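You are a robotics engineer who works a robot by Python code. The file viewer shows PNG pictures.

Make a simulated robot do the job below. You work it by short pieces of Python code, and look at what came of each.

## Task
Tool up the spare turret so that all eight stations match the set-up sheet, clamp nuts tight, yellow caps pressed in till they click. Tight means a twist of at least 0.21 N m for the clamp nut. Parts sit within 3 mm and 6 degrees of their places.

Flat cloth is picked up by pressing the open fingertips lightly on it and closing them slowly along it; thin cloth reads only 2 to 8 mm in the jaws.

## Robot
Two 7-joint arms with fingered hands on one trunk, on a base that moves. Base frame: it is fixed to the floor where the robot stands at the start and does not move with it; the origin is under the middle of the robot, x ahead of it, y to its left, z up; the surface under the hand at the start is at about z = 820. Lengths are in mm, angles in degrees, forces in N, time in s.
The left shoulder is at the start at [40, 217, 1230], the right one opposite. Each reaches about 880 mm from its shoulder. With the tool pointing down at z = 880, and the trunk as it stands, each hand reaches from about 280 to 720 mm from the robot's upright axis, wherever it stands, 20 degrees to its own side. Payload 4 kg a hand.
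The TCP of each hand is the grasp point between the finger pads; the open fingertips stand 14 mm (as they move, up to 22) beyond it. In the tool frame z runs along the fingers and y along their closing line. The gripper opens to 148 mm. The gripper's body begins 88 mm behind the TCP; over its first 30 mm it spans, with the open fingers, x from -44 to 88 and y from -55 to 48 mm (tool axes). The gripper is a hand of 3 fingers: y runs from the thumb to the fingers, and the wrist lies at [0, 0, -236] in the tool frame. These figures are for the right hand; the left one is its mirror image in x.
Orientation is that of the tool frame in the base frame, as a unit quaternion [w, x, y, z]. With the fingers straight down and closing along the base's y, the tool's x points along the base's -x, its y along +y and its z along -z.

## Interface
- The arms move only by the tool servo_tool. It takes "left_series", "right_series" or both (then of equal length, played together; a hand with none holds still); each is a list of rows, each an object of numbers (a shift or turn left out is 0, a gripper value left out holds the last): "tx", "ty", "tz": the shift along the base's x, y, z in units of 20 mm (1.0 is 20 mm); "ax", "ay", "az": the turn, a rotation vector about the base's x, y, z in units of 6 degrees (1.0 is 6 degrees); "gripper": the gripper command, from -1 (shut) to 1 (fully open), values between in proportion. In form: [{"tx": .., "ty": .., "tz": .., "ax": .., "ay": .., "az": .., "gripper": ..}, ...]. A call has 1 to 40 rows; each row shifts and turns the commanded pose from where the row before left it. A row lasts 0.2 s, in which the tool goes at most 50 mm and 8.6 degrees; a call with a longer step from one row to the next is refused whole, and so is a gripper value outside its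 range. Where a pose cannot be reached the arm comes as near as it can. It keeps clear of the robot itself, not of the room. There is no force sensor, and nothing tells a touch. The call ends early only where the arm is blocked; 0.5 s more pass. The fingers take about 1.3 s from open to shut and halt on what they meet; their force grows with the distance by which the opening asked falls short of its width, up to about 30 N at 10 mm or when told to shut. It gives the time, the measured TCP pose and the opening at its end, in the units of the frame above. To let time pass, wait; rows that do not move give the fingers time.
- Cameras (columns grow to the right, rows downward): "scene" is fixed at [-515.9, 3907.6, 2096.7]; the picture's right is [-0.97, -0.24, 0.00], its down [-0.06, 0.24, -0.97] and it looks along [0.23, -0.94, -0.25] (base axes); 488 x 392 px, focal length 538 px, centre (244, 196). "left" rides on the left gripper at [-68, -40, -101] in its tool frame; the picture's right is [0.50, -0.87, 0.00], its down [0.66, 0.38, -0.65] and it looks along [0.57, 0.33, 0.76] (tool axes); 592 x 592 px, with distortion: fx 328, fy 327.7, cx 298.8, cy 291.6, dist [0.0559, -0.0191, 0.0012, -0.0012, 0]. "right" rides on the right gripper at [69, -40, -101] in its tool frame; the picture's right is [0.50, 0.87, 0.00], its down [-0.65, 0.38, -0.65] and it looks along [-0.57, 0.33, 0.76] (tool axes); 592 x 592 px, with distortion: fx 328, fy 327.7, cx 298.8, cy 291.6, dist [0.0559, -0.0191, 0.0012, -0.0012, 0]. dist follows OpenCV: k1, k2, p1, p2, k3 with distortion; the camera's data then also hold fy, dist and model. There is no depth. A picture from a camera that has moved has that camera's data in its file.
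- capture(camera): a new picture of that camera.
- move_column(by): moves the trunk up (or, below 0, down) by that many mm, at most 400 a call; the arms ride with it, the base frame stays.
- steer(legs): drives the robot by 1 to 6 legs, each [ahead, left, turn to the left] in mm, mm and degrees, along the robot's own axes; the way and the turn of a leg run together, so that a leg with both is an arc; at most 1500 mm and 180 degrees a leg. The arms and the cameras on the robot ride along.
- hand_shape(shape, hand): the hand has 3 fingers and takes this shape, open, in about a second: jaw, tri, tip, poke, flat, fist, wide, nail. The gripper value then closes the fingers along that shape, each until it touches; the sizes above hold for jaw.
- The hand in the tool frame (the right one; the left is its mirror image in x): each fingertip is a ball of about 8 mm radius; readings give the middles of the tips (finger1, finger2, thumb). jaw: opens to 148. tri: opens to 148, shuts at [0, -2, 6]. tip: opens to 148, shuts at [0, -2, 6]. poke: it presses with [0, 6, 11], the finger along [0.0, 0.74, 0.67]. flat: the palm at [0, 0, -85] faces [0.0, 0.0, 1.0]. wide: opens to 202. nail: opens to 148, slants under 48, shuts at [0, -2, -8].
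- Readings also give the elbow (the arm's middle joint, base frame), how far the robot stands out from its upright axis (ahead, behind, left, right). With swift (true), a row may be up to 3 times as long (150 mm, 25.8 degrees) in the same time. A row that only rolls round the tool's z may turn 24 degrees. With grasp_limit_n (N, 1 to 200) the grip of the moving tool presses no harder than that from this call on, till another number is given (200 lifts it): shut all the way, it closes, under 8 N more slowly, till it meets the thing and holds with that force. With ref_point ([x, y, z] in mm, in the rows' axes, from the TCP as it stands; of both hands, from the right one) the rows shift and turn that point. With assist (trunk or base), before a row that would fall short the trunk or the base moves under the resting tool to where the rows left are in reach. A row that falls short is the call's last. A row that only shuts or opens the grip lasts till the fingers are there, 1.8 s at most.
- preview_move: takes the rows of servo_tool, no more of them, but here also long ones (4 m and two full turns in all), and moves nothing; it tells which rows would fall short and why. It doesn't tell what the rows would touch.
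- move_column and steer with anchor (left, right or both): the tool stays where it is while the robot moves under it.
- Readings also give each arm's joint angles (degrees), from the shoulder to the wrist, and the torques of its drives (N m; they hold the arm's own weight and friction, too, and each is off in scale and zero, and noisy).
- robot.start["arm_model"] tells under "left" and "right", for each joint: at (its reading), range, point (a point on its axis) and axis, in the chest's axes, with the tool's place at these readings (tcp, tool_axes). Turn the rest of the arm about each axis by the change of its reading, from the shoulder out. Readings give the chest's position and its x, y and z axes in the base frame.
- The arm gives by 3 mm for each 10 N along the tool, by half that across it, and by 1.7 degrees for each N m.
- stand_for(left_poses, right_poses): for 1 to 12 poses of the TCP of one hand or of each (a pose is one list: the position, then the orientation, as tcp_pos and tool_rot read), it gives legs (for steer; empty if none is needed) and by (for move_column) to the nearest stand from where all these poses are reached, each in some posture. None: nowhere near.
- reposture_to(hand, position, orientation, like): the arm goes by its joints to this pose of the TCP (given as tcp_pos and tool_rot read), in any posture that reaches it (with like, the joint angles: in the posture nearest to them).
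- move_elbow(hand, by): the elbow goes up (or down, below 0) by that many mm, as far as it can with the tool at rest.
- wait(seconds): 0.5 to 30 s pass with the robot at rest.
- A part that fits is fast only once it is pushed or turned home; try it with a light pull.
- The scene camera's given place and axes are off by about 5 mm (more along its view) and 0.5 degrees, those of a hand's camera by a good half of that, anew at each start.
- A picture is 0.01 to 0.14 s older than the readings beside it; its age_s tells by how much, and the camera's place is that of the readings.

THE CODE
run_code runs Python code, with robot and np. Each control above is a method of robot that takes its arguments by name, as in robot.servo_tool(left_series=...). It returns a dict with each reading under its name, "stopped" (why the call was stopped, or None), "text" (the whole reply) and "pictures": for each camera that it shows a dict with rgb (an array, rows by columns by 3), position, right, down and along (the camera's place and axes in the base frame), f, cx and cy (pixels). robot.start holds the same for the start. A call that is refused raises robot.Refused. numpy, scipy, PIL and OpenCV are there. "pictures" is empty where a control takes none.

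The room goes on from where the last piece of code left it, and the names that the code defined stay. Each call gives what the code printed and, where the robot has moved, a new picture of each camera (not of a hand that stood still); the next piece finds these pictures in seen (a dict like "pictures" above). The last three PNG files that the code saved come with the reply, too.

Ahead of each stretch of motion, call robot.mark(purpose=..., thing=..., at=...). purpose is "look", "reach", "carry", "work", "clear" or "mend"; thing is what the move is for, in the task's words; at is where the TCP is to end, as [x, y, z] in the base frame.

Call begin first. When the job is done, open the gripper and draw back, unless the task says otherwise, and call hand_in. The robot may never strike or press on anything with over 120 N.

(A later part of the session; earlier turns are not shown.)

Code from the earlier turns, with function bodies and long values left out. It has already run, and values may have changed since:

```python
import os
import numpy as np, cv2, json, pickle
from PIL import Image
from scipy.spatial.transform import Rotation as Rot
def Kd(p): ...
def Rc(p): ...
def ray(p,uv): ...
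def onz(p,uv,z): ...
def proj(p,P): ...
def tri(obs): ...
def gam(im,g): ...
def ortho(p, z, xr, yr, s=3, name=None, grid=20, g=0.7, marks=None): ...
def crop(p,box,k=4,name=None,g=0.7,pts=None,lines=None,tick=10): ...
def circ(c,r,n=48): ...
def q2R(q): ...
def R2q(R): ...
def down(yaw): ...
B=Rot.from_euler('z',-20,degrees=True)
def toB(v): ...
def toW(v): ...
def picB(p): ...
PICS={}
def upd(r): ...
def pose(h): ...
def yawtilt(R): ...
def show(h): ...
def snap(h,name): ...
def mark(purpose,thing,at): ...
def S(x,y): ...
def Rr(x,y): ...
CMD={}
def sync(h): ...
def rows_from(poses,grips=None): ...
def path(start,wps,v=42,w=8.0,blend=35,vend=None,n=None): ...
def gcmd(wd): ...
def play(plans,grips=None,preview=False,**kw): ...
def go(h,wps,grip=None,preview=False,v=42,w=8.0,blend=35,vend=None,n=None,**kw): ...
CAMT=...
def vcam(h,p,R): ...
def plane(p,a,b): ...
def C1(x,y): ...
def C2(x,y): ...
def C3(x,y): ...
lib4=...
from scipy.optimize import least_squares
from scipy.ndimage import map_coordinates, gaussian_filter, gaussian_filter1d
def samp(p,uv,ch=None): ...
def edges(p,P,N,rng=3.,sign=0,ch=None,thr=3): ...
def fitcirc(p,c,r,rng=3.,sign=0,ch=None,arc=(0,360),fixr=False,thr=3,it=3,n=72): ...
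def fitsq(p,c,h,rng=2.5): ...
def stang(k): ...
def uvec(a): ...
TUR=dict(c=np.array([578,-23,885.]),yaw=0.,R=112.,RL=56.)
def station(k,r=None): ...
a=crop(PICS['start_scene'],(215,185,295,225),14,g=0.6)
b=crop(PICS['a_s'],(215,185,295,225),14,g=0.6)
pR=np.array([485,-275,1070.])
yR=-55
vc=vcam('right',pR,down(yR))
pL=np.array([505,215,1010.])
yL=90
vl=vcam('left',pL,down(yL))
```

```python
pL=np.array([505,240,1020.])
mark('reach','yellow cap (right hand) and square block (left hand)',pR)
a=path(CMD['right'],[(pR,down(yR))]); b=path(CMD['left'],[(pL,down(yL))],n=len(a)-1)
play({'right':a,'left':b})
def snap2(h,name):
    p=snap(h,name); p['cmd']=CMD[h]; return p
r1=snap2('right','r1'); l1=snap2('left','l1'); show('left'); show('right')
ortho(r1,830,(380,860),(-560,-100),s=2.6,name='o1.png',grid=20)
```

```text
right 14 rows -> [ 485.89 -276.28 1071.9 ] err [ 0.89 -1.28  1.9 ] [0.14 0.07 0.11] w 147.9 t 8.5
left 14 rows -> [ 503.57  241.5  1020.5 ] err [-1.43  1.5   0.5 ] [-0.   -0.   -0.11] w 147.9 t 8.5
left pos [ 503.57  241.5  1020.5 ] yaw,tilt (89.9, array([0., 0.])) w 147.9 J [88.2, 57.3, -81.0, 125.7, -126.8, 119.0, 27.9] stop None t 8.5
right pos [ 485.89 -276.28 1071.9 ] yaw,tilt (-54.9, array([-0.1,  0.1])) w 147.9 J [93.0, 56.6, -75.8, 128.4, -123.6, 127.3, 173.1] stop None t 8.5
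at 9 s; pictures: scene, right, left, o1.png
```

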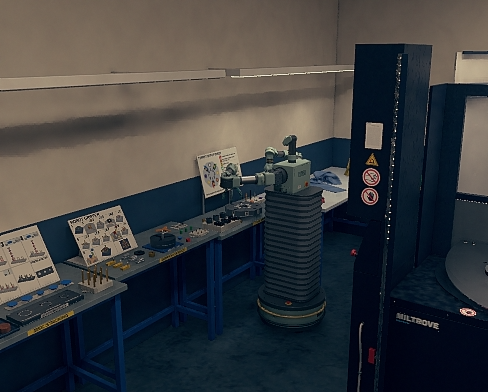

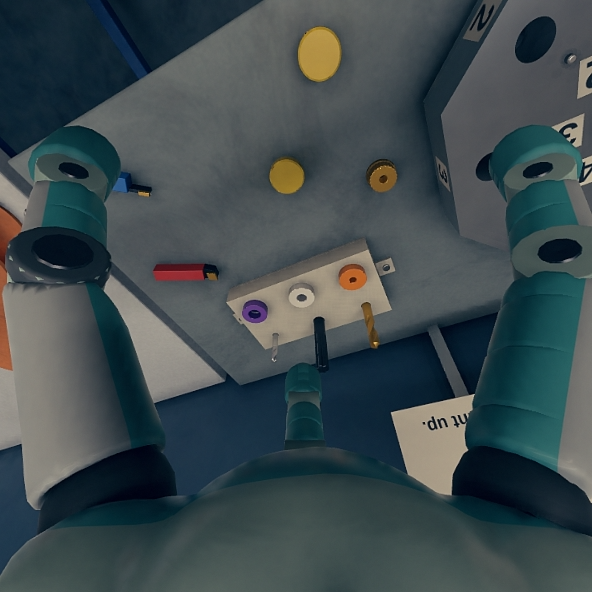

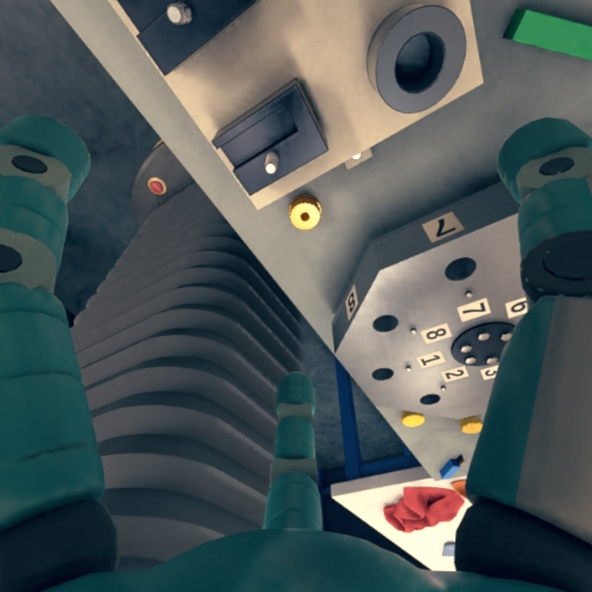

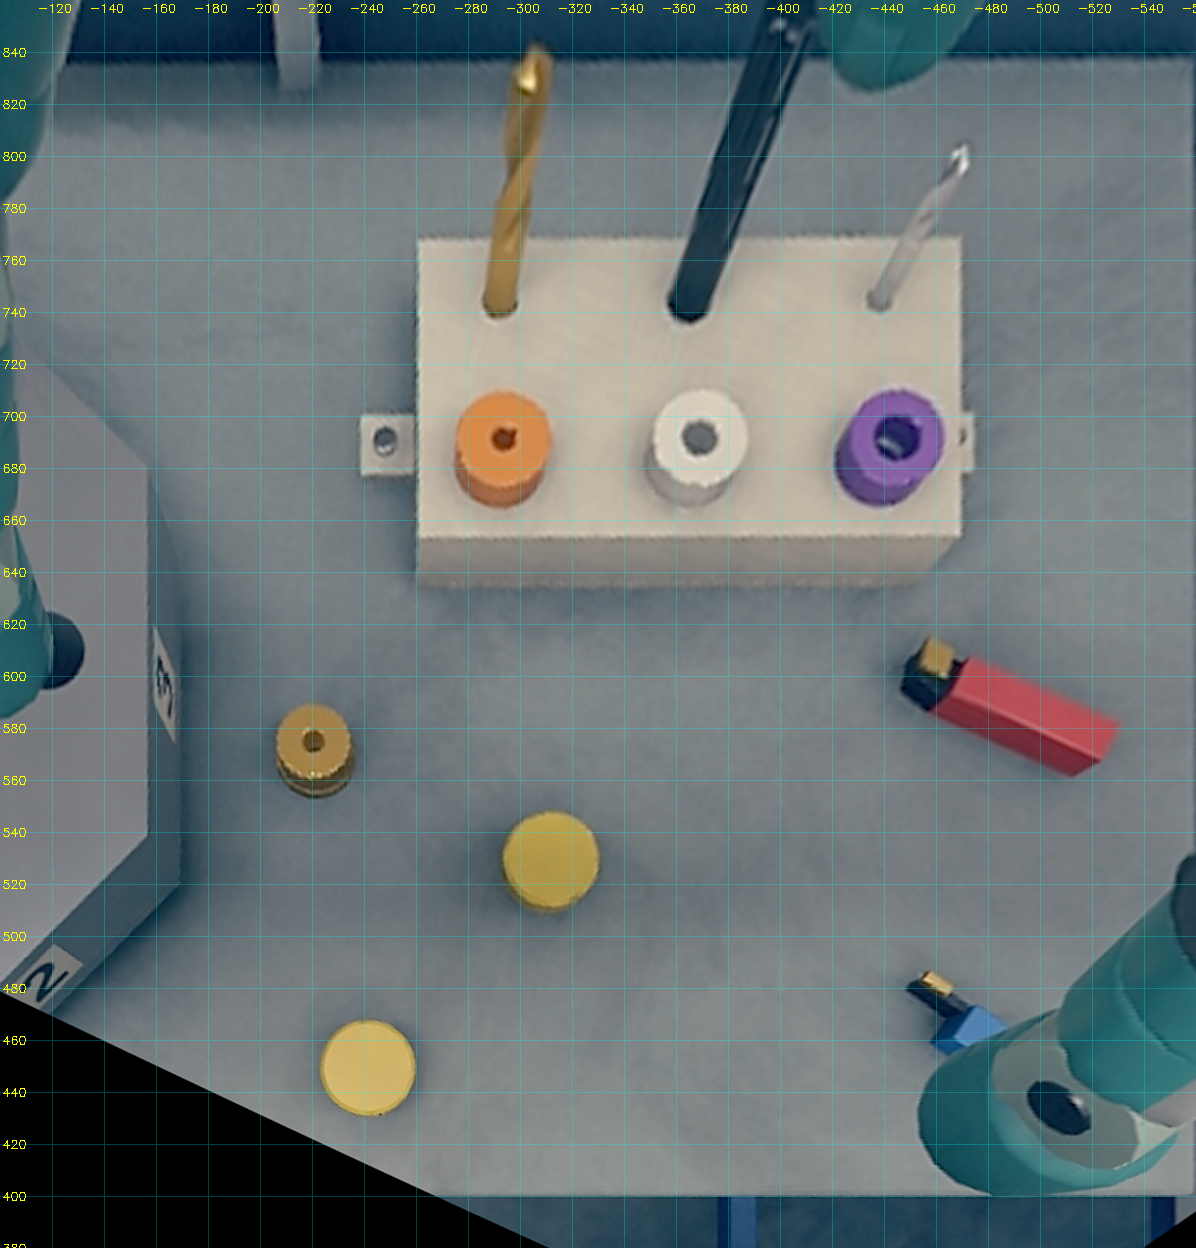

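```python
lib5 = r'''
from scipy.sparse import lil_matrix
OBS=globals().get('OBS',{})   # (pic,point)->(uv,sigma)
PTS=globals().get('PTS',{})
NOM={}
MNT=globals().get('MNT',{'left':np.zeros(6),'right':np.zeros(6)})
DEL=globals().get('DEL',{})
def nominal():
    for h in('left','right'):
        ps=[p for n,p in PICS.items() if p.get('hand')==h]
        t=np.mean([p['R'].inv().apply(p['position']-p['tcp']) for p in ps],0)
        t=(t*len(ps)+CAMT[h][0]*8)/(len(ps)+8)
        M=Rot.concatenate([p['R'].inv()*Rot.from_matrix(Rc(p).T) for p in ps]).mean()
        NOM[h]=(t,M)
def fused(p):
    t,M=NOM[p['hand']]
    Rcam=Rot.from_matrix(Rc(p).T)*M.inv()
    Rl=[p['R'],Rcam];w=[1,1.]
    if p.get('cmd') is not None: Rl.append(p['cmd'][1]);w.append(0.4)
    R=Rot.concatenate(Rl).mean(w)
    P=[p['tcp'],p['position']-R.apply(t)];w=[1,1.]
    if p.get('cmd') is not None: P.append(p['cmd'][0]);w.append(0.8)
    return np.average(P,0,w),R
def mkcam(p,f,d,m):
    t,M=NOM[p['hand']]
    R=Rot.from_rotvec(np.radians(d[3:]))*f[1]; P=f[0]+d[:3]
    A=(R*Rot.from_rotvec(np.radians(m[3:]))*M).as_matrix().T
    q=dict(p); q.update(position=P+R.apply(t+m[:3]),right=A[0],down=A[1],along=A[2],T=(P,R))
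    return q
def cam(n):
    p=PICS[n]; return mkcam(p,fused(p),DEL.get(n,np.zeros(6)),MNT[p['hand']])
def tpoint(nm,tv):
    k=int(nm[1]); r=tv[4] if nm[0]=='H' else tv[5]
    return np.array(tv[:3])+r*uvec(stang(k)+tv[3])+([0,0,tv[6]] if nm[0]=='L' else 0)
def istur(nm): return len(nm)==2 and nm[0] in 'HL' and nm[1].isdigit()
def addobs(n,nm,P=None,uv=None,s=0.25):
    if uv is None: uv=proj(cam(n),P)
    OBS[(n,nm)]=(np.array(uv,float),s)
    if not istur(nm) and nm not in PTS and P is not None: PTS[nm]=np.array(P,float)
def autotur(n,holes=range(1,9),labels=range(1,9),rng=3,verbose=True):
    c=cam(n);got=[]
    for k in holes:
        f=fitcirc(c,station(k),TUR.get('rh',12.6),rng=rng,sign=1)
        if f and f['frac']>0.7 and abs(f['r']-TUR.get('rh',12.6))<0.6: addobs(n,'H%d'%k,f['c'],s=0.2 if f['frac']>0.9 else 0.4);got.append('H%d'%k)
    for k in labels:
        g=fitsq(c,station(k,TUR['RL']),(13,11),rng=rng)
        if g and g['frac']>0.85 and np.abs(g['h']-[13,11]).max()<0.75: addobs(n,'L%d'%k,g['c'],s=0.3);got.append('L%d'%k)
    if verbose: print(n,'turret marks',got)
PRI=globals().get('PRI',[])  # (point, axis, value, sigma)
def BA(verbose=True,st=0.55,sr=0.08):
    nominal()
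    cnt={}
    for (n,nm) in OBS: cnt[nm]=cnt.get(nm,0)+1
    obs=[(n,nm,uv,s) for (n,nm),(uv,s) in OBS.items() if istur(nm) or cnt[nm]>1]
    pics=sorted({o[0] for o in obs}); pts=sorted({o[1] for o in obs if not istur(o[1])})
    F={n:fused(PICS[n]) for n in pics}
    for nm in pts:
        if nm not in PTS: PTS[nm]=tri([(cam(o[0]),o[2]) for o in obs if o[1]==nm])[0]
    ip={n:19+6*i for i,n in enumerate(pics)}; b=19+6*len(pics); iq={nm:b+3*i for i,nm in enumerate(pts)}
    x0=np.r_[MNT['left'],MNT['right'],TUR['c'],TUR['yaw'],TUR['R'],TUR['RL'],TUR.get('dz',0.2),np.concatenate([DEL.get(n,np.zeros(6)) for n in pics]),np.concatenate([PTS[nm] for nm in pts]) if pts else []]
    im={'left':0,'right':6}; byp={n:[o for o in obs if o[0]==n] for n in pics}
    sm=np.array([2.5]*3+[0.3]*3); sd=np.array([st]*3+[sr]*3)
    pri=[q for q in PRI if q[0] in iq or q[0]=='tur']
    def rp(n,x):
        c=mkcam(PICS[n],F[n],x[ip[n]:ip[n]+6],x[im[PICS[n]['hand']]:][:6])
        P=np.array([tpoint(o[1],x[12:19]) if istur(o[1]) else x[iq[o[1]]:iq[o[1]]+3] for o in byp[n]])
        return (proj(c,P)-np.array([o[2] for o in byp[n]]))/np.array([o[3] for o in byp[n]])[:,None]
    def lin():
        rows=[(i,0,1/sm[i%6]) for i in range(12)]+[(18,0.2,1/0.3)]
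        for n in pics: rows+=[(ip[n]+j,0,1/(sd[j]*PICS[n].get('loose',1))) for j in range(6)]
        for q in pri: rows.append(((12 if q[0]=='tur' else iq[q[0]])+q[1],q[2],1/q[3]))
        return rows
    L=lin(); x=x0.copy()
    for it in range(5):
        H=np.zeros((len(x),len(x)));g=np.zeros(len(x))
        for i,v,w in L: H[i,i]+=w*w; g[i]+=w*w*(x[i]-v)
        for n in pics:
            r=rp(n,x); w=np.repeat(1/np.sqrt(1+(r**2).sum(1)/(9 if it else 400)),2); r=r.ravel()
            idx=list(range(im[PICS[n]['hand']],im[PICS[n]['hand']]+6))+list(range(12,19))+list(range(ip[n],ip[n]+6))
            for o in byp[n]:
                if not istur(o[1]): idx+=list(range(iq[o[1]],iq[o[1]]+3))
            J=np.zeros((len(r),len(idx)))
            for j,i in enumerate(idx):
                x[i]+=1e-3; J[:,j]=(rp(n,x).ravel()-r)/1e-3; x[i]-=1e-3
            J*=w[:,None]; H[np.ix_(idx,idx)]+=J.T@J; g[idx]+=J.T@(r*w)
        dx=np.linalg.solve(H+1e-6*np.eye(len(x)),-g); x+=dx
        if it and np.abs(dx).max()<0.02: break
    sg=np.sqrt(np.diag(np.linalg.inv(H+1e-6*np.eye(len(x)))))
    MNT['left']=x[:6].copy();MNT['right']=x[6:12].copy()
    TUR.update(c=x[12:15].copy(),yaw=x[15],R=x[16],RL=x[17],dz=x[18])
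    for n in pics: DEL[n]=x[ip[n]:ip[n]+6].copy()
    for nm in pts: PTS[nm]=x[iq[nm]:iq[nm]+3].copy()
    if verbose:
        print('mount L',x[:6],'+-',sg[:6]);print('mount R',x[6:12],'+-',sg[6:12]);print('turret',x[12:19],'+-',sg[12:19])
        for n in pics:
            r=np.linalg.norm(rp(n,x),axis=1)
            bad=[(o[1],round(float(e*o[3]),1)) for o,e in zip(byp[n],r) if e>3.5]
            if verbose>1 or bad: print(' ',n,len(r),'rms',round(float(np.sqrt((r**2).mean())),2),'del',DEL[n],bad)
        if verbose>1:
            for nm in pts: print('  ',nm,PTS[nm],'+-',sg[iq[nm]:iq[nm]+3])
def circobs(n,nm,c,r,s=0.35,minfrac=0.5,**kw):
    f=fitcirc(cam(n),PTS.get(nm,c) if c is None else c,r,**kw)
    print(' ',n,nm,f and (f['c'],round(f['r'],2),round(f['rms'],2),round(f['frac'],2)))
    if f and f['frac']>minfrac: addobs(n,nm,f['c'],s=s)
    return f
'''
open('lib5.py','w').write(lib5); exec(lib5)
nominal()
for n in ('start_right','a_r','r1'): autotur(n,rng=4)
TUR['c'][2]=892
for n in ('a_l','l1'): autotur(n,rng=5)
TUR['c'][2]=885
BA(2)
for n in ('start_right','a_r','r1','a_l','l1'): autotur(n,rng=2.5)
BA(2)
crop(l1,(100,0,500,260),3.6,'c1.png',g=0.55,tick=20)
crop(r1,(210,10,420,380),3.8,'c2.png',g=0.6,tick=20)
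```

```text
start_right turret marks ['H1', 'H2', 'H3', 'H4', 'H5', 'H6', 'H7', 'H8', 'L1', 'L2', 'L3', 'L4', 'L5', 'L6', 'L7', 'L8']
a_r turret marks ['H2', 'H3', 'H4', 'H5', 'H6', 'L2', 'L3', 'L4', 'L5', 'L6', 'L7']
r1 turret marks ['H2']
a_l turret marks ['H1', 'H2', 'H7', 'H8', 'L1', 'L8']
l1 turret marks ['H1', 'H2', 'H7', 'H8', 'L1', 'L2', 'L7', 'L8']
mount L [ 2.46  0.23  5.11 -0.15 -0.07 -0.22] +- [0.97 1.01 1.83 0.14 0.11 0.15]
mount R [ 1.19 -2.14 -5.11 -0.19  0.11  0.07] +- [1.12 1.   1.83 0.11 0.13 0.14]
turret [577.6  -23.59 888.05   0.01 112.04  56.     0.16] +- [0.71 0.61 2.02 0.14 0.3  0.17 0.15]
  a_l 6 rms 0.35 del [-0.    0.01 -0.52  0.03 -0.02  0.06] []
  a_r 11 rms 0.21 del [ 0.11 -0.37 -0.01 -0.03 -0.02 -0.01] []
  l1 8 rms 0.21 del [ 0.   -0.11  0.27 -0.02 -0.01 -0.04] []
  r1 1 rms 0.09 del [-0.11  0.23  0.08  0.02  0.01  0.01] []
  start_right 16 rms 0.29 del [0.01 0.24 0.18 0.03 0.02 0.  ] []
start_right turret marks ['H1', 'H2', 'H3', 'H4', 'H5', 'H6', 'H7', 'H8', 'L1', 'L2', 'L3', 'L4', 'L5', 'L6', 'L7', 'L8']
a_r turret marks ['H2', 'H3', 'H4', 'H5', 'H6', 'L2', 'L3', 'L4', 'L5', 'L6', 'L7']
r1 turret marks ['H2']
a_l turret marks ['H1', 'H2', 'H7', 'H8', 'L1', 'L8']
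l1 turret marks ['H1', 'H2', 'H7', 'H8', 'L1', 'L2', 'L7', 'L8']
mount L [ 2.44  0.24  5.11 -0.15 -0.06 -0.22] +- [0.97 1.01 1.83 0.14 0.11 0.15]
mount R [ 1.2  -2.15 -5.11 -0.19  0.11  0.07] +- [1.12 1.   1.83 0.11 0.13 0.14]
turret [577.6  -23.6  888.06   0.01 112.04  56.     0.16] +- [0.71 0.61 2.02 0.14 0.3  0.17 0.15]
  a_l 6 rms 0.36 del [-0.01  0.01 -0.52  0.03 -0.02  0.06] []
  a_r 11 rms 0.23 del [ 0.1  -0.37 -0.01 -0.03 -0.02 -0.01] []
  l1 8 rms 0.22 del [ 0.   -0.11  0.28 -0.02 -0.01 -0.04] []
  r1 1 rms 0.08 del [-0.11  0.23  0.08  0.02  0.01  0.01] []
  start_right 16 rms 0.29 del [0.01 0.24 0.18 0.03 0.02 0.  ] []
at 9 s; pictures: c1.png, c2.png
```

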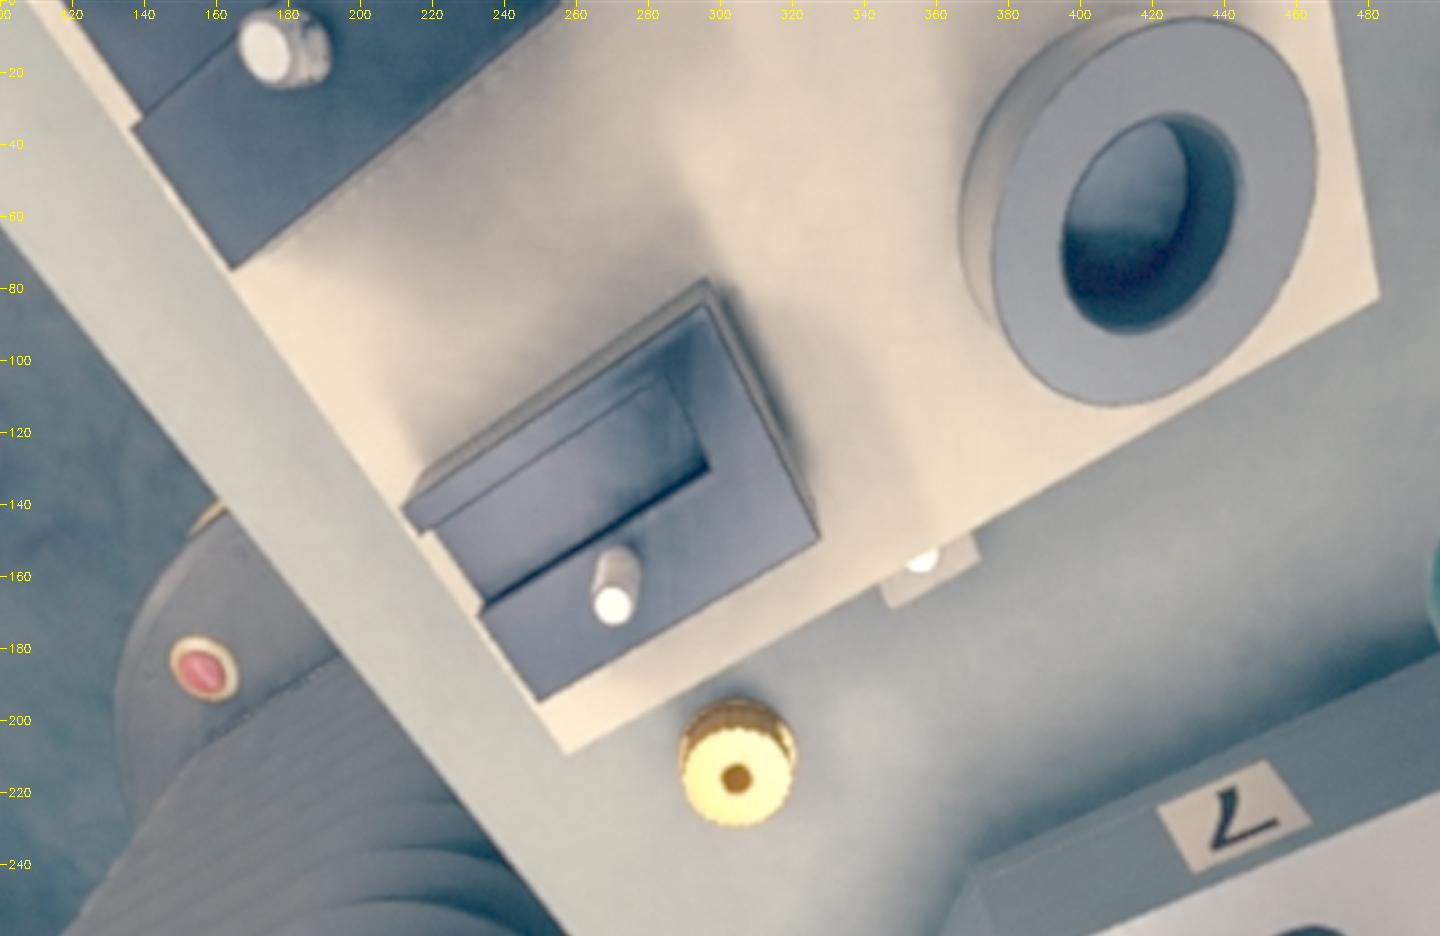

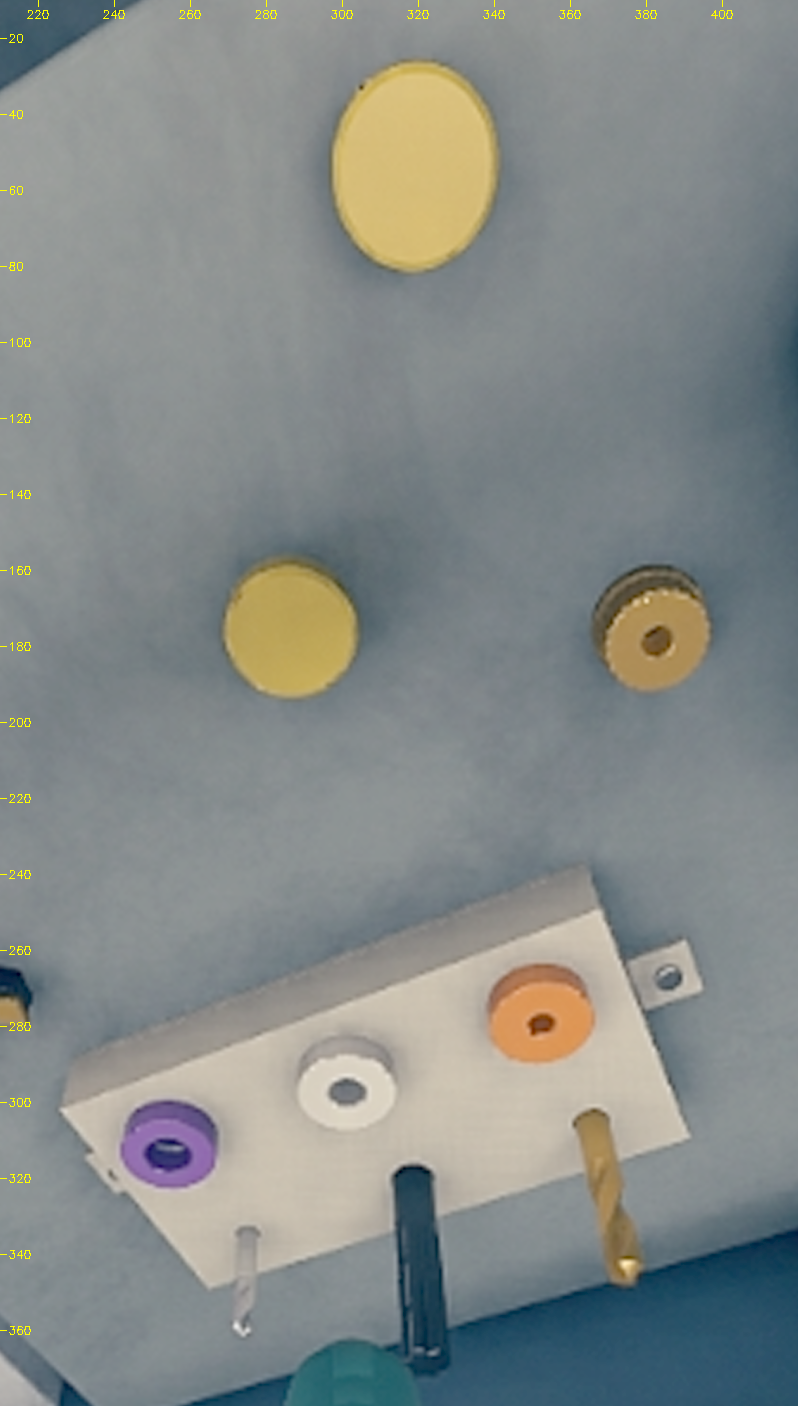

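```python
def sphere_sil(c,P,r):
    d=P-c['position'];L=np.linalg.norm(d);d/=L
    a=np.cross(d,c['right']);a/=np.linalg.norm(a);b=np.cross(d,a)
    t=np.linspace(0,2*np.pi,40)
    return P-d*r*r/L+r*np.sqrt(1-r*r/L/L)*(np.outer(np.cos(t),a)+np.outer(np.sin(t),b))
def tipsW(c): return c['T'][0]+c['T'][1].apply(c['tips'])
rows=[]
for n in ('r1','l1'):
    c=cam(n); W=tipsW(c); ims=[]
    for P in W:
        u=proj(c,P)
        ims.append(crop(c,(int(u[0])-60,int(u[1])-55,int(u[0])+60,int(u[1])+65),4,pts=[P],lines=[sphere_sil(c,P,8)],tick=20))
    rows.append(np.hstack(ims))
Image.fromarray(np.vstack(rows)).save('c1.png')
```

```text
at 9 s; pictures: c1.png
```

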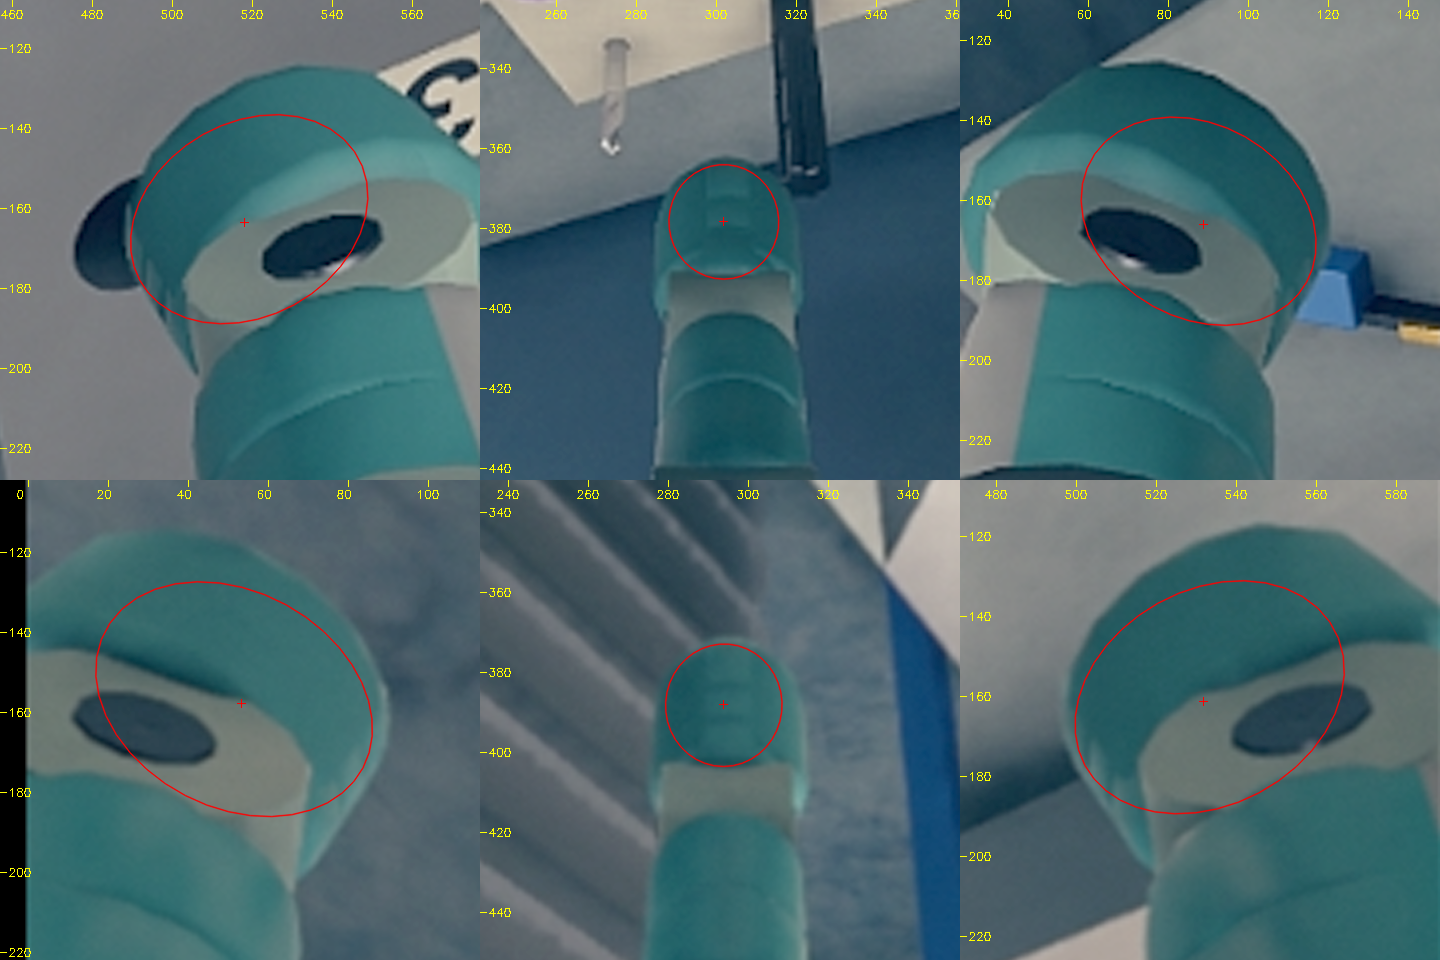

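```python
def A1(x,y): return (100+x/3.6,y/3.6)       # l1 crop
def A2(x,y): return (210+x/3.8,10+y/3.8)    # r1 crop
def A3(x,y): return (x/3.6,y/3.6)           # a_r / a_l crop
man={'rkL_fr':[('start_right',C1(866,268)),('start_left',C2(1192,169)),('a_l',C3(1153,752)),('l1',A1(568,755))],
'rkL_br':[('start_right',C1(150,697)),('a_l',A3(372,497)),('l1',A1(1381,297))],
'b1_tbl':[('start_right',C1(696,696)),('a_l',C3(538,680)),('l1',A1(706,303))],
'b1_tfl':[('start_right',C1(977,546)),('start_left',C2(820,184)),('a_l',C3(819,927)),('l1',A1(401,510))],
'b1_tfr':[('start_left',C2(1054,132)),('a_l',C3(997,838)),('l1',A1(538,702))],
'b1_bbr':[('start_right',C1(580,523)),('a_l',C3(772,499))],
'b1_bfr':[('start_right',C1(859,364)),('start_left',C2(1068,125)),('a_l',C3(1024,762))],
'b2_bbr':[('start_right',C1(744,737)),('a_l',C3(419,696))],
'b2_bfr':[('start_right',C1(1009,601)),('start_left',C2(637,214)),('a_l',C3(688,925))],
'b2_tfl':[('start_right',C1(1118,770)),('start_left',C2(373,273)),('a_l',C3(487,1083))],
'b3_bbr':[('start_right',C1(889,918)),('a_l',C3(104,873))],
'b3_bfr':[('start_right',C1(1143,805)),('start_left',C2(231,295)),('a_l',C3(386,1072))],
'stud1':[('start_right',C1(822,597)),('a_l',C3(781,836)),('l1',A1(613,606))],
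'stud2':[('start_right',C1(981,819)),('start_left',C2(372,32)),('a_l',C3(421,1012)),('l1',A1(264,50))],
'nutA':[('start_right',C1(632,153)),('a_l',C3(1253,493)),('l1',A1(736,778))],
'nutC':[('start_right',Rr(388,3)),('a_r',A3(1160,407)),('r1',A2(657,640))],
'rkR_fl':[('a_r',A3(964,545)),('r1',A2(601,908))],
'rkR_bl':[('a_r',A3(845,786)),('r1',A2(689,1137)),('start_right',Rr(66,238))],
'rkR_fr':[('a_r',A3(349,183)),('r1',A2(61,1108))],
'tabR':[('a_r',A3(932,662)),('r1',A2(668,977)),('start_right',Rr(176,163))],
'sheetBR':[('a_r',A3(668,967)),('r1',(390.7,411.5)),('sheet',(94,34))],
}
for k,o in man.items():
    for n,uv in o: addobs(n,k,uv=uv,s=0.6 if k!='sheetBR' else 1.0)
BA(0)
YEL=(1,0.6,-1.6)
for n in ('a_r','r1'):
    circobs(n,'capA',(528,-310,835),17.5,sign=-1,ch=YEL,arc=(-110,110))
    circobs(n,'slO',(670,-288,855),17,sign=-1,ch=(1,0,-1),arc=(-110,110))
    circobs(n,'slW',(670,-359,855),17,sign=-1,arc=(-120,100))
    circobs(n,'slP',(670,-430,855),17,sign=1,ch=(0,1,0),arc=(-130,90))
circobs('r1','capB',(449,-241,835),17.5,sign=-1,ch=YEL)
for n in ('start_right','a_l','l1'): circobs(n,'rb1',(589,257,891),13,sign=1)
BA(2)
```

```text
a_r capA (array([ 526.53, -309.58,  835.  ]), 18.17, 0.07, 1.0)
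  a_r slO (array([ 671.73, -288.71,  855.  ]), 16.94, 0.04, 1.0)
  a_r slW (array([ 671.73, -359.67,  855.  ]), 16.86, 0.16, 1.0)
  a_r slP (array([ 671.74, -430.29,  855.  ]), 17.37, 0.16, 0.93)
  r1 capA (array([ 527.58, -310.35,  835.  ]), 18.31, 0.08, 1.0)
  r1 slO (array([ 672.71, -289.28,  855.  ]), 16.99, 0.05, 1.0)
  r1 slW (array([ 673.73, -360.74,  855.  ]), 16.88, 0.14, 1.0)
  r1 slP (array([ 673.11, -431.45,  855.  ]), 17.48, 0.19, 0.92)
  r1 capB (array([ 447.59, -239.72,  835.  ]), 18.28, 0.07, 1.0)
  start_right rb1 (array([588.9 , 256.94, 891.  ]), 13.07, 0.21, 0.92)
  a_l rb1 (array([586.83, 255.86, 891.  ]), 12.94, 0.19, 0.88)
  l1 rb1 (array([588.47, 250.44, 891.  ]), 13.9, 0.1, 0.79)
mount L [ 2.2   0.33  4.03 -0.12 -0.09 -0.21] +- [0.73 0.74 1.43 0.1  0.1  0.11]
mount R [ 1.31 -2.2  -6.16 -0.17  0.12  0.08] +- [0.97 0.78 1.37 0.09 0.12 0.11]
turret [577.57 -23.59 888.83  -0.   112.17  56.07   0.15] +- [0.56 0.54 1.53 0.1  0.22 0.13 0.15]
  a_l 22 rms 0.87 del [-0.37  0.19 -0.48  0.01 -0.02  0.07] [('rkL_br', 2.2)]
  a_r 21 rms 0.44 del [ 0.12 -0.46  0.16 -0.03 -0.03 -0.01] []
  l1 17 rms 0.36 del [-0.09 -0.07  0.22 -0.04  0.01 -0.03] []
  r1 11 rms 0.7 del [ 0.04  0.21 -0.33  0.02  0.02  0.02] []
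  sheet 1 rms 0.37 del [-0.1  -0.04 -0.11  0.    0.02 -0.01] []
  start_left 8 rms 0.34 del [ 0.4  -0.13  0.07  0.   -0.03 -0.02] []
  start_right 34 rms 0.51 del [-0.01  0.3   0.46  0.05  0.02 -0.  ] []
   b1_bbr [523.03 233.21 861.81] +- [0.9  1.95 2.94]
   b1_bfr [457.75 232.89 862.34] +- [0.67 0.78 1.94]
   b1_tbl [523.04 275.88 885.07] +- [0.71 0.72 1.74]
   b1_tfl [457.77 275.83 884.75] +- [0.66 0.69 1.72]
   b1_tfr [458.06 233.24 884.97] +- [0.64 0.66 1.76]
   b2_bbr [523.11 317.86 862.35] +- [1.01 2.73 3.17]
   b2_bfr [458.08 317.66 862.49] +- [0.76 1.09 2.12]
   b2_tfl [458.17 360.68 885.16] +- [0.8  1.32 2.16]
   b3_bbr [522.5  404.7  861.32] +- [1.13 3.69 3.42]
   b3_bfr [458.18 401.8  863.45] +- [0.87 1.66 2.38]
   capA [ 526.26 -309.48  838.9 ] +- [0.85 0.91 2.37]
   nutA [472.55 174.08 834.5 ] +- [0.69 0.7  1.81]
   nutC [ 575.58 -217.47  827.04] +- [0.98 0.83 2.57]
   rb1 [587.41 251.7  896.1 ] +- [0.7  0.69 1.6 ]
   rkL_br [627.16 211.64 861.45] +- [0.8  0.77 1.79]
   rkL_fr [447.53 211.33 861.34] +- [0.63 0.65 1.75]
   rkR_bl [ 751.61 -258.44  848.64] +- [1.78 1.06 2.54]
   rkR_fl [ 643.2  -258.21  847.4 ] +- [1.73 0.97 3.38]
   rkR_fr [ 644.22 -459.7   845.59] +- [1.81 1.93 3.61]
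   sheetBR [ 759.19 -293.31  988.68] +- [3.04 1.17 2.89]
   slO [ 670.69 -288.8   857.47] +- [1.37 0.95 2.48]
   slP [ 670.3  -429.25  858.47] +- [1.53 1.44 2.69]
   slW [ 669.83 -358.96  859.72] +- [1.43 1.14 2.54]
   stud1 [487.63 247.62 905.49] +- [0.68 0.7  1.68]
   stud2 [487.25 332.59 904.74] +- [0.72 0.76 1.7 ]
   tabR [ 697.44 -246.98  824.24] +- [1.5  0.98 2.6 ]
at 9 s; pictures: none, as the robot has not moved
```

```python
pR=np.array([526.3,-309.5,885.]); pL=np.array([497,254.4,945.])
mark('reach','yellow cap for station 3',pR)
a=path(CMD['right'],[(pR,down(0))]); b=path(CMD['left'],[(pL,down(90))],n=len(a)-1)
play({'right':a,'left':b},grips={'right':gcmd(58),'left':gcmd(70)})
r2=snap2('right','r2'); l2=snap2('left','l2'); show('left'); show('right'); print(r2['tips'],l2['tips'])
crop(cam('r2'),(200,100,400,300),5,'c1.png',lines=[circ((526.3,-309.5,839),18)])
```

```text
right 9 rows -> [ 526.78 -310.24  885.9 ] err [ 0.48 -0.74  0.9 ] [ 0.19  0.27 -0.04] w 57.4 t 10.9
left 9 rows -> [496.11 256.45 946.4 ] err [-0.89  2.05  1.4 ] [ 0.   -0.   -0.11] w 69.3 t 10.9
left pos [496.11 256.45 946.4 ] yaw,tilt (89.9, array([0., 0.])) w 69.3 J [77.8, 60.4, -83.6, 126.6, -132.8, 109.5, 30.3] stop None t 10.9
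right pos [ 526.78 -310.24  885.9 ] yaw,tilt (-0.0, array([-0.3,  0.2])) w 57.4 J [75.1, 58.3, -90.6, 117.1, -133.0, 98.0, 120.0] stop None t 10.9
[[ 31.1  19.3   6. ]
 [-30.6  18.2   6.2]
 [ -0.2 -36.8   5.9]] [[-37.1  21.4   5.4]
 [ 35.9  20.3   6. ]
 [  0.5 -43.6   5.7]]
at 11 s; pictures: scene, right, left, c1.png
```

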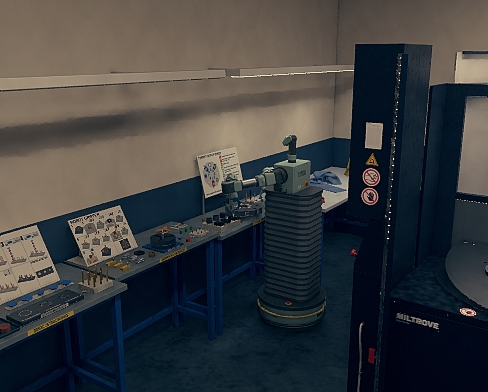

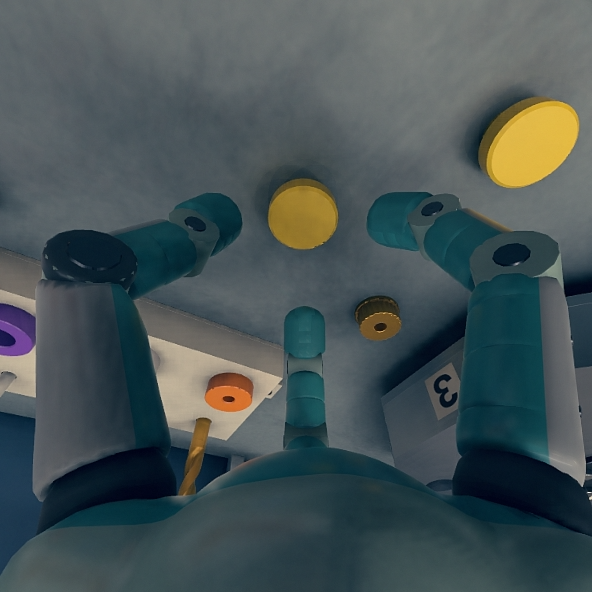

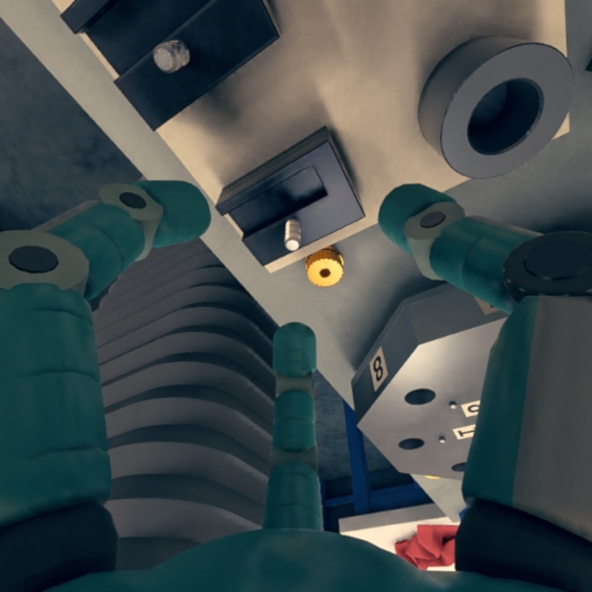

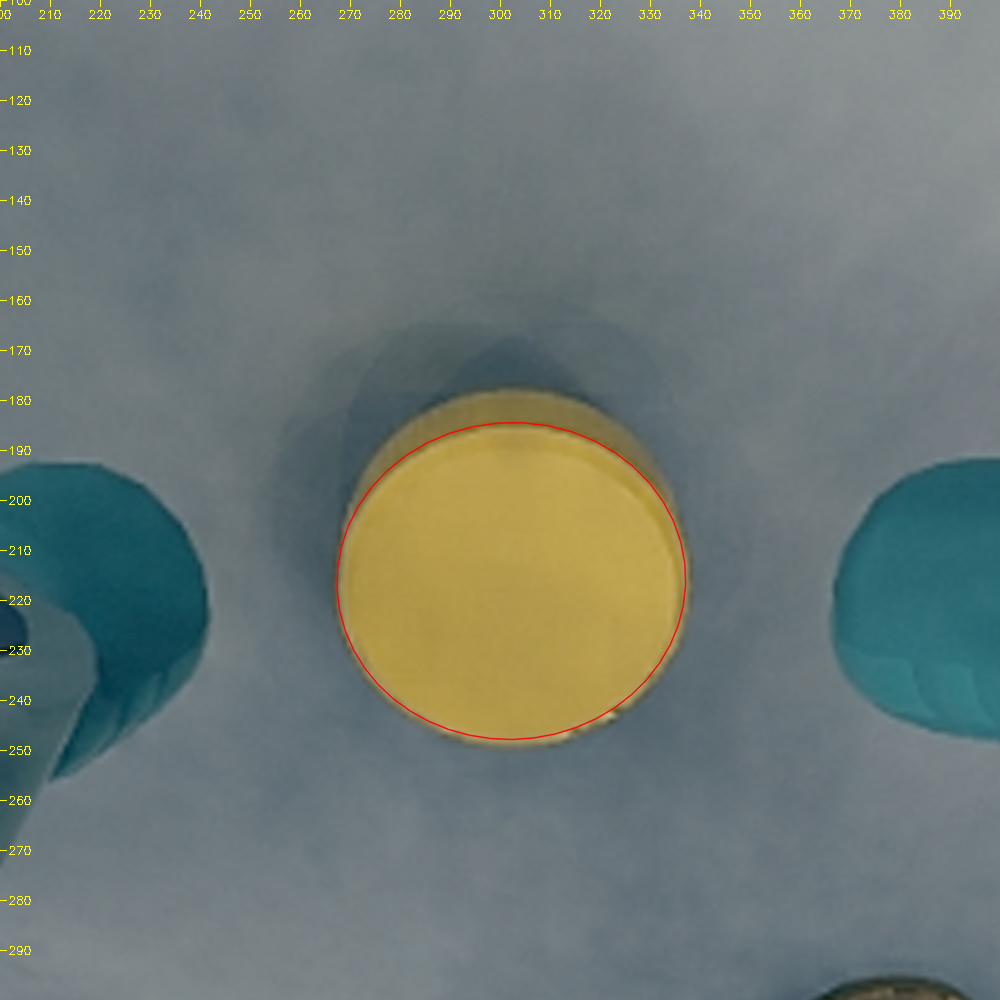

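```python
def offs(h,apply=False,last=99):
    nominal(); D=[];A=[]
    for n,p in PICS.items():
        if p.get('hand')==h and p.get('cmd') is not None:
            f=fused(dict(p,cmd=None)); D.append(f[0]-p['cmd'][0]); A.append((f[1]*p['cmd'][1].inv()).as_rotvec(degrees=True))
            if len(D)>0 and not apply: print(' ',n,p['tcp']-p['cmd'][0],p['position']-f[1].apply(NOM[h][0])-p['cmd'][0],A[-1])
    d=np.mean(D[-last:],0)
    if apply:
        CMD[h]=(CMD[h][0]+d,CMD[h][1])
        for p in PICS.values():
            if p.get('hand')==h and p.get('cmd') is not None: p['cmd']=(p['cmd'][0]+d,p['cmd'][1])
    return d
for h in('left','right'): print(h,offs(h)); offs(h,True)
autotur('l2',holes=(8,1),labels=(1,))
circobs('r2','capA',None,18.2,sign=-1,ch=YEL,arc=(-80,140),rng=2)
circobs('r2','capB',(447,-240,839),18.2,sign=-1,ch=YEL,arc=(0,200),rng=3)
circobs('r2','slO',None,17,sign=-1,ch=(1,0,-1),arc=(-90,100))
for n in('a_r','r1','r2'):
    circobs(n,'nutC',(574,-218,834.5),4,sign=1,rng=2.5,n=36)
for n in('a_l','l1','l2'):
    circobs(n,'nutA',(472.5,174,834.5),4,sign=1,rng=2.5,n=36)
BA(2)
# finger joints by their radial plane
c=cam('r2')
def fingerpt(c,uv,az,off):
    P,R=c['T']; o=R.inv().apply(c['position']-P); d=R.inv().apply(ray(c,uv)[0])
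    u=uvec(az); nrm=np.array([-u[1],u[0],0]); s=np.sign(nrm@o)
    X=o+d*(s*off-nrm@o)/(nrm@d); return round(X@u,1),round(X[2],1)
for uv in [(432,208),(511,254),(510,490)]: print(uv,fingerpt(c,uv,30,10))
for uv in [(537,170),(560,250)]: print('open',uv,fingerpt(cam('r1'),uv,30,10))
crop(cam('r2'),(340,70,592,360),4.4,'c1.png',lines=[circ(PTS['capB'],18.2),circ(PTS['capB']-[0,0,6],18.2),circ(PTS['nutC'],14),circ(PTS['nutC']-[0,0,14],15)])
crop(l2,(190,100,400,300),6,'c2.png',g=0.5)
```

```text
l1 [-1.43  1.5   0.5 ] [-2.58  1.69  0.48] [-0.03  0.01 -0.13]
  l2 [-0.89  2.05  1.4 ] [-2.59  2.48  0.79] [-0.03  0.03 -0.13]
left [-1.87  1.93  0.79]
  r1 [ 0.89 -1.28  1.9 ] [-0.37 -1.8   1.83] [0.17 0.02 0.08]
  r2 [ 0.48 -0.74  0.9 ] [-0.36 -0.79  0.6 ] [ 0.16  0.23 -0.02]
right [ 0.16 -1.15  1.31]
l2 turret marks ['H8', 'H1']
  r2 capA (array([ 526.87, -309.26,  838.9 ]), 18.15, 0.08, 1.0)
  r2 capB (array([ 446.92, -238.91,  839.  ]), 18.15, 0.03, 1.0)
  r2 slO (array([ 674.28, -287.53,  857.47]), 17.32, 0.12, 1.0)
Traceback (most recent call last):
  File "code17", line 20, in <module>
    circobs(n,'nutC',(574,-218,834.5),4,sign=1,rng=2.5,n=36)
    ~~~~~~~^^^^^^^^^^^^^^^^^^^^^^^^^^^^^^^^^^^^^^^^^^^^^^^^^
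TypeError: circobs() got multiple values for argument 'n'
at 11 s; pictures: none, as the robot has not moved
```

```python
for n in('a_r','r1','r2'):
    circobs(n,'nutC',(574,-218,834.5),4,sign=1,rng=2.5)
for n in('a_l','l1','l2'):
    circobs(n,'nutA',(472.5,174,834.5),4,sign=1,rng=2.5)
BA(2)
c=cam('r2')
def fingerpt(c,uv,az,off):
    P,R=c['T']; o=R.inv().apply(c['position']-P); d=R.inv().apply(ray(c,uv)[0])
    u=uvec(az); nrm=np.array([-u[1],u[0],0]); s=np.sign(nrm@o)
    X=o+d*(s*off-nrm@o)/(nrm@d); return round(X@u,1),round(X[2],1)
for uv in [(432,208),(511,254),(510,490)]: print(uv,fingerpt(c,uv,30,10))
for uv in [(537,170),(560,250)]: print('open',uv,fingerpt(cam('r1'),uv,30,10))
crop(cam('r2'),(340,70,592,360),4.4,'c1.png',lines=[circ(PTS['capB'],18.2),circ(PTS['capB']-[0,0,6],18.2),circ(PTS['nutC'],14),circ(PTS['nutC']-[0,0,14],15)])
crop(l2,(190,100,400,300),6,'c2.png',g=0.5)
```

```text
a_r nutC (array([ 573.79, -218.87,  834.5 ]), 4.44, 0.17, 1.0)
  r1 nutC (array([ 573.67, -219.16,  834.5 ]), 4.25, 0.13, 1.0)
  r2 nutC (array([ 574.14, -218.59,  834.5 ]), 4.2, 0.15, 1.0)
  a_l nutA (array([472.5 , 174.29, 834.5 ]), 4.05, 0.07, 1.0)
  l1 nutA (array([471.74, 174.26, 834.5 ]), 4.23, 0.13, 1.0)
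  l2 nutA (array([472.42, 173.09, 834.5 ]), 4.29, 0.11, 1.0)
mount L [ 2.66  0.38  4.07 -0.09 -0.1  -0.21] +- [0.63 0.7  1.41 0.1  0.08 0.1 ]
mount R [ 1.35 -1.87 -6.05 -0.17  0.15  0.06] +- [0.86 0.71 1.35 0.08 0.1  0.1 ]
turret [577.26 -23.58 889.32   0.01 112.01  55.99   0.15] +- [0.5  0.51 1.45 0.09 0.18 0.12 0.15]
  a_l 22 rms 0.92 del [-0.32  0.13 -0.33  0.02 -0.02  0.08] [('rkL_br', 2.3)]
  a_r 21 rms 0.33 del [ 0.17 -0.42  0.23 -0.02 -0.03 -0.02] []
  l1 17 rms 0.36 del [ 0.15 -0.47  0.29 -0.06 -0.01 -0.01] []
  l2 3 rms 0.25 del [-0.38  0.26 -0.23  0.01  0.01 -0.04] []
  r1 12 rms 0.43 del [-0.17  0.33 -0.13  0.02  0.01  0.05] []
  r2 4 rms 0.21 del [ 0.06  0.16 -0.4  -0.01  0.02 -0.01] []
  sheet 1 rms 0.33 del [-0.09 -0.06 -0.09 -0.    0.02 -0.01] []
  start_left 8 rms 0.35 del [ 0.49 -0.18  0.07 -0.   -0.04 -0.02] []
  start_right 34 rms 1.13 del [ 0.08  0.26  0.59  0.04  0.01 -0.02] [('nutC', 3.6)]
   b1_bbr [522.74 232.88 862.21] +- [0.86 1.92 2.89]
   b1_bfr [457.48 232.64 862.63] +- [0.61 0.73 1.88]
   b1_tbl [522.71 275.58 885.35] +- [0.64 0.64 1.67]
   b1_tfl [457.49 275.52 885.05] +- [0.6  0.6  1.65]
   b1_tfr [457.78 232.97 885.29] +- [0.58 0.59 1.69]
   b2_bbr [522.8  317.44 862.71] +- [0.95 2.7  3.12]
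   b2_bfr [457.81 317.29 862.78] +- [0.69 1.02 2.05]
   b2_tfl [457.9  360.25 885.43] +- [0.72 1.24 2.09]
   b3_bbr [522.17 404.19 861.64] +- [1.06 3.65 3.37]
   b3_bfr [457.92 401.3  863.75] +- [0.79 1.58 2.3 ]
   capA [ 526.12 -309.16  839.84] +- [0.73 0.7  1.67]
   capB [ 446.96 -239.66  840.19] +- [0.61 0.69 1.64]
   nutA [472.34 173.7  835.16] +- [0.5  0.54 1.57]
   nutC [ 573.89 -218.2   833.99] +- [0.68 0.7  1.62]
   rb1 [587.06 251.41 896.41] +- [0.62 0.61 1.52]
   rkL_br [626.8  211.41 861.92] +- [0.71 0.71 1.72]
   rkL_fr [447.28 211.07 861.68] +- [0.58 0.59 1.67]
   rkR_bl [ 750.94 -258.02  849.59] +- [1.68 0.94 2.43]
   rkR_fl [ 642.66 -257.9   848.58] +- [1.67 0.87 3.28]
   rkR_fr [ 643.65 -458.7   847.04] +- [1.71 1.67 3.42]
   sheetBR [ 758.35 -292.8   989.46] +- [2.97 1.05 2.82]
   slO [ 669.57 -288.36  859.67] +- [0.93 0.78 1.63]
   slP [ 669.64 -428.36  859.85] +- [1.4  1.16 2.46]
   slW [ 669.18 -358.33  861.03] +- [1.31 0.94 2.36]
   stud1 [487.33 247.33 905.79] +- [0.62 0.62 1.61]
   stud2 [486.93 332.26 904.96] +- [0.64 0.65 1.64]
   tabR [ 696.89 -246.61  825.2 ] +- [1.41 0.87 2.5 ]
(432, 208) (np.float64(52.0), np.float64(-12.4))
(511, 254) (np.float64(60.2), np.float64(-43.7))
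(510, 490) (np.float64(39.4), np.float64(-88.7))
open (537, 170) (np.float64(78.3), np.float64(-17.3))
open (560, 250) (np.float64(67.7), np.float64(-47.8))
at 11 s; pictures: c1.png, c2.png
```

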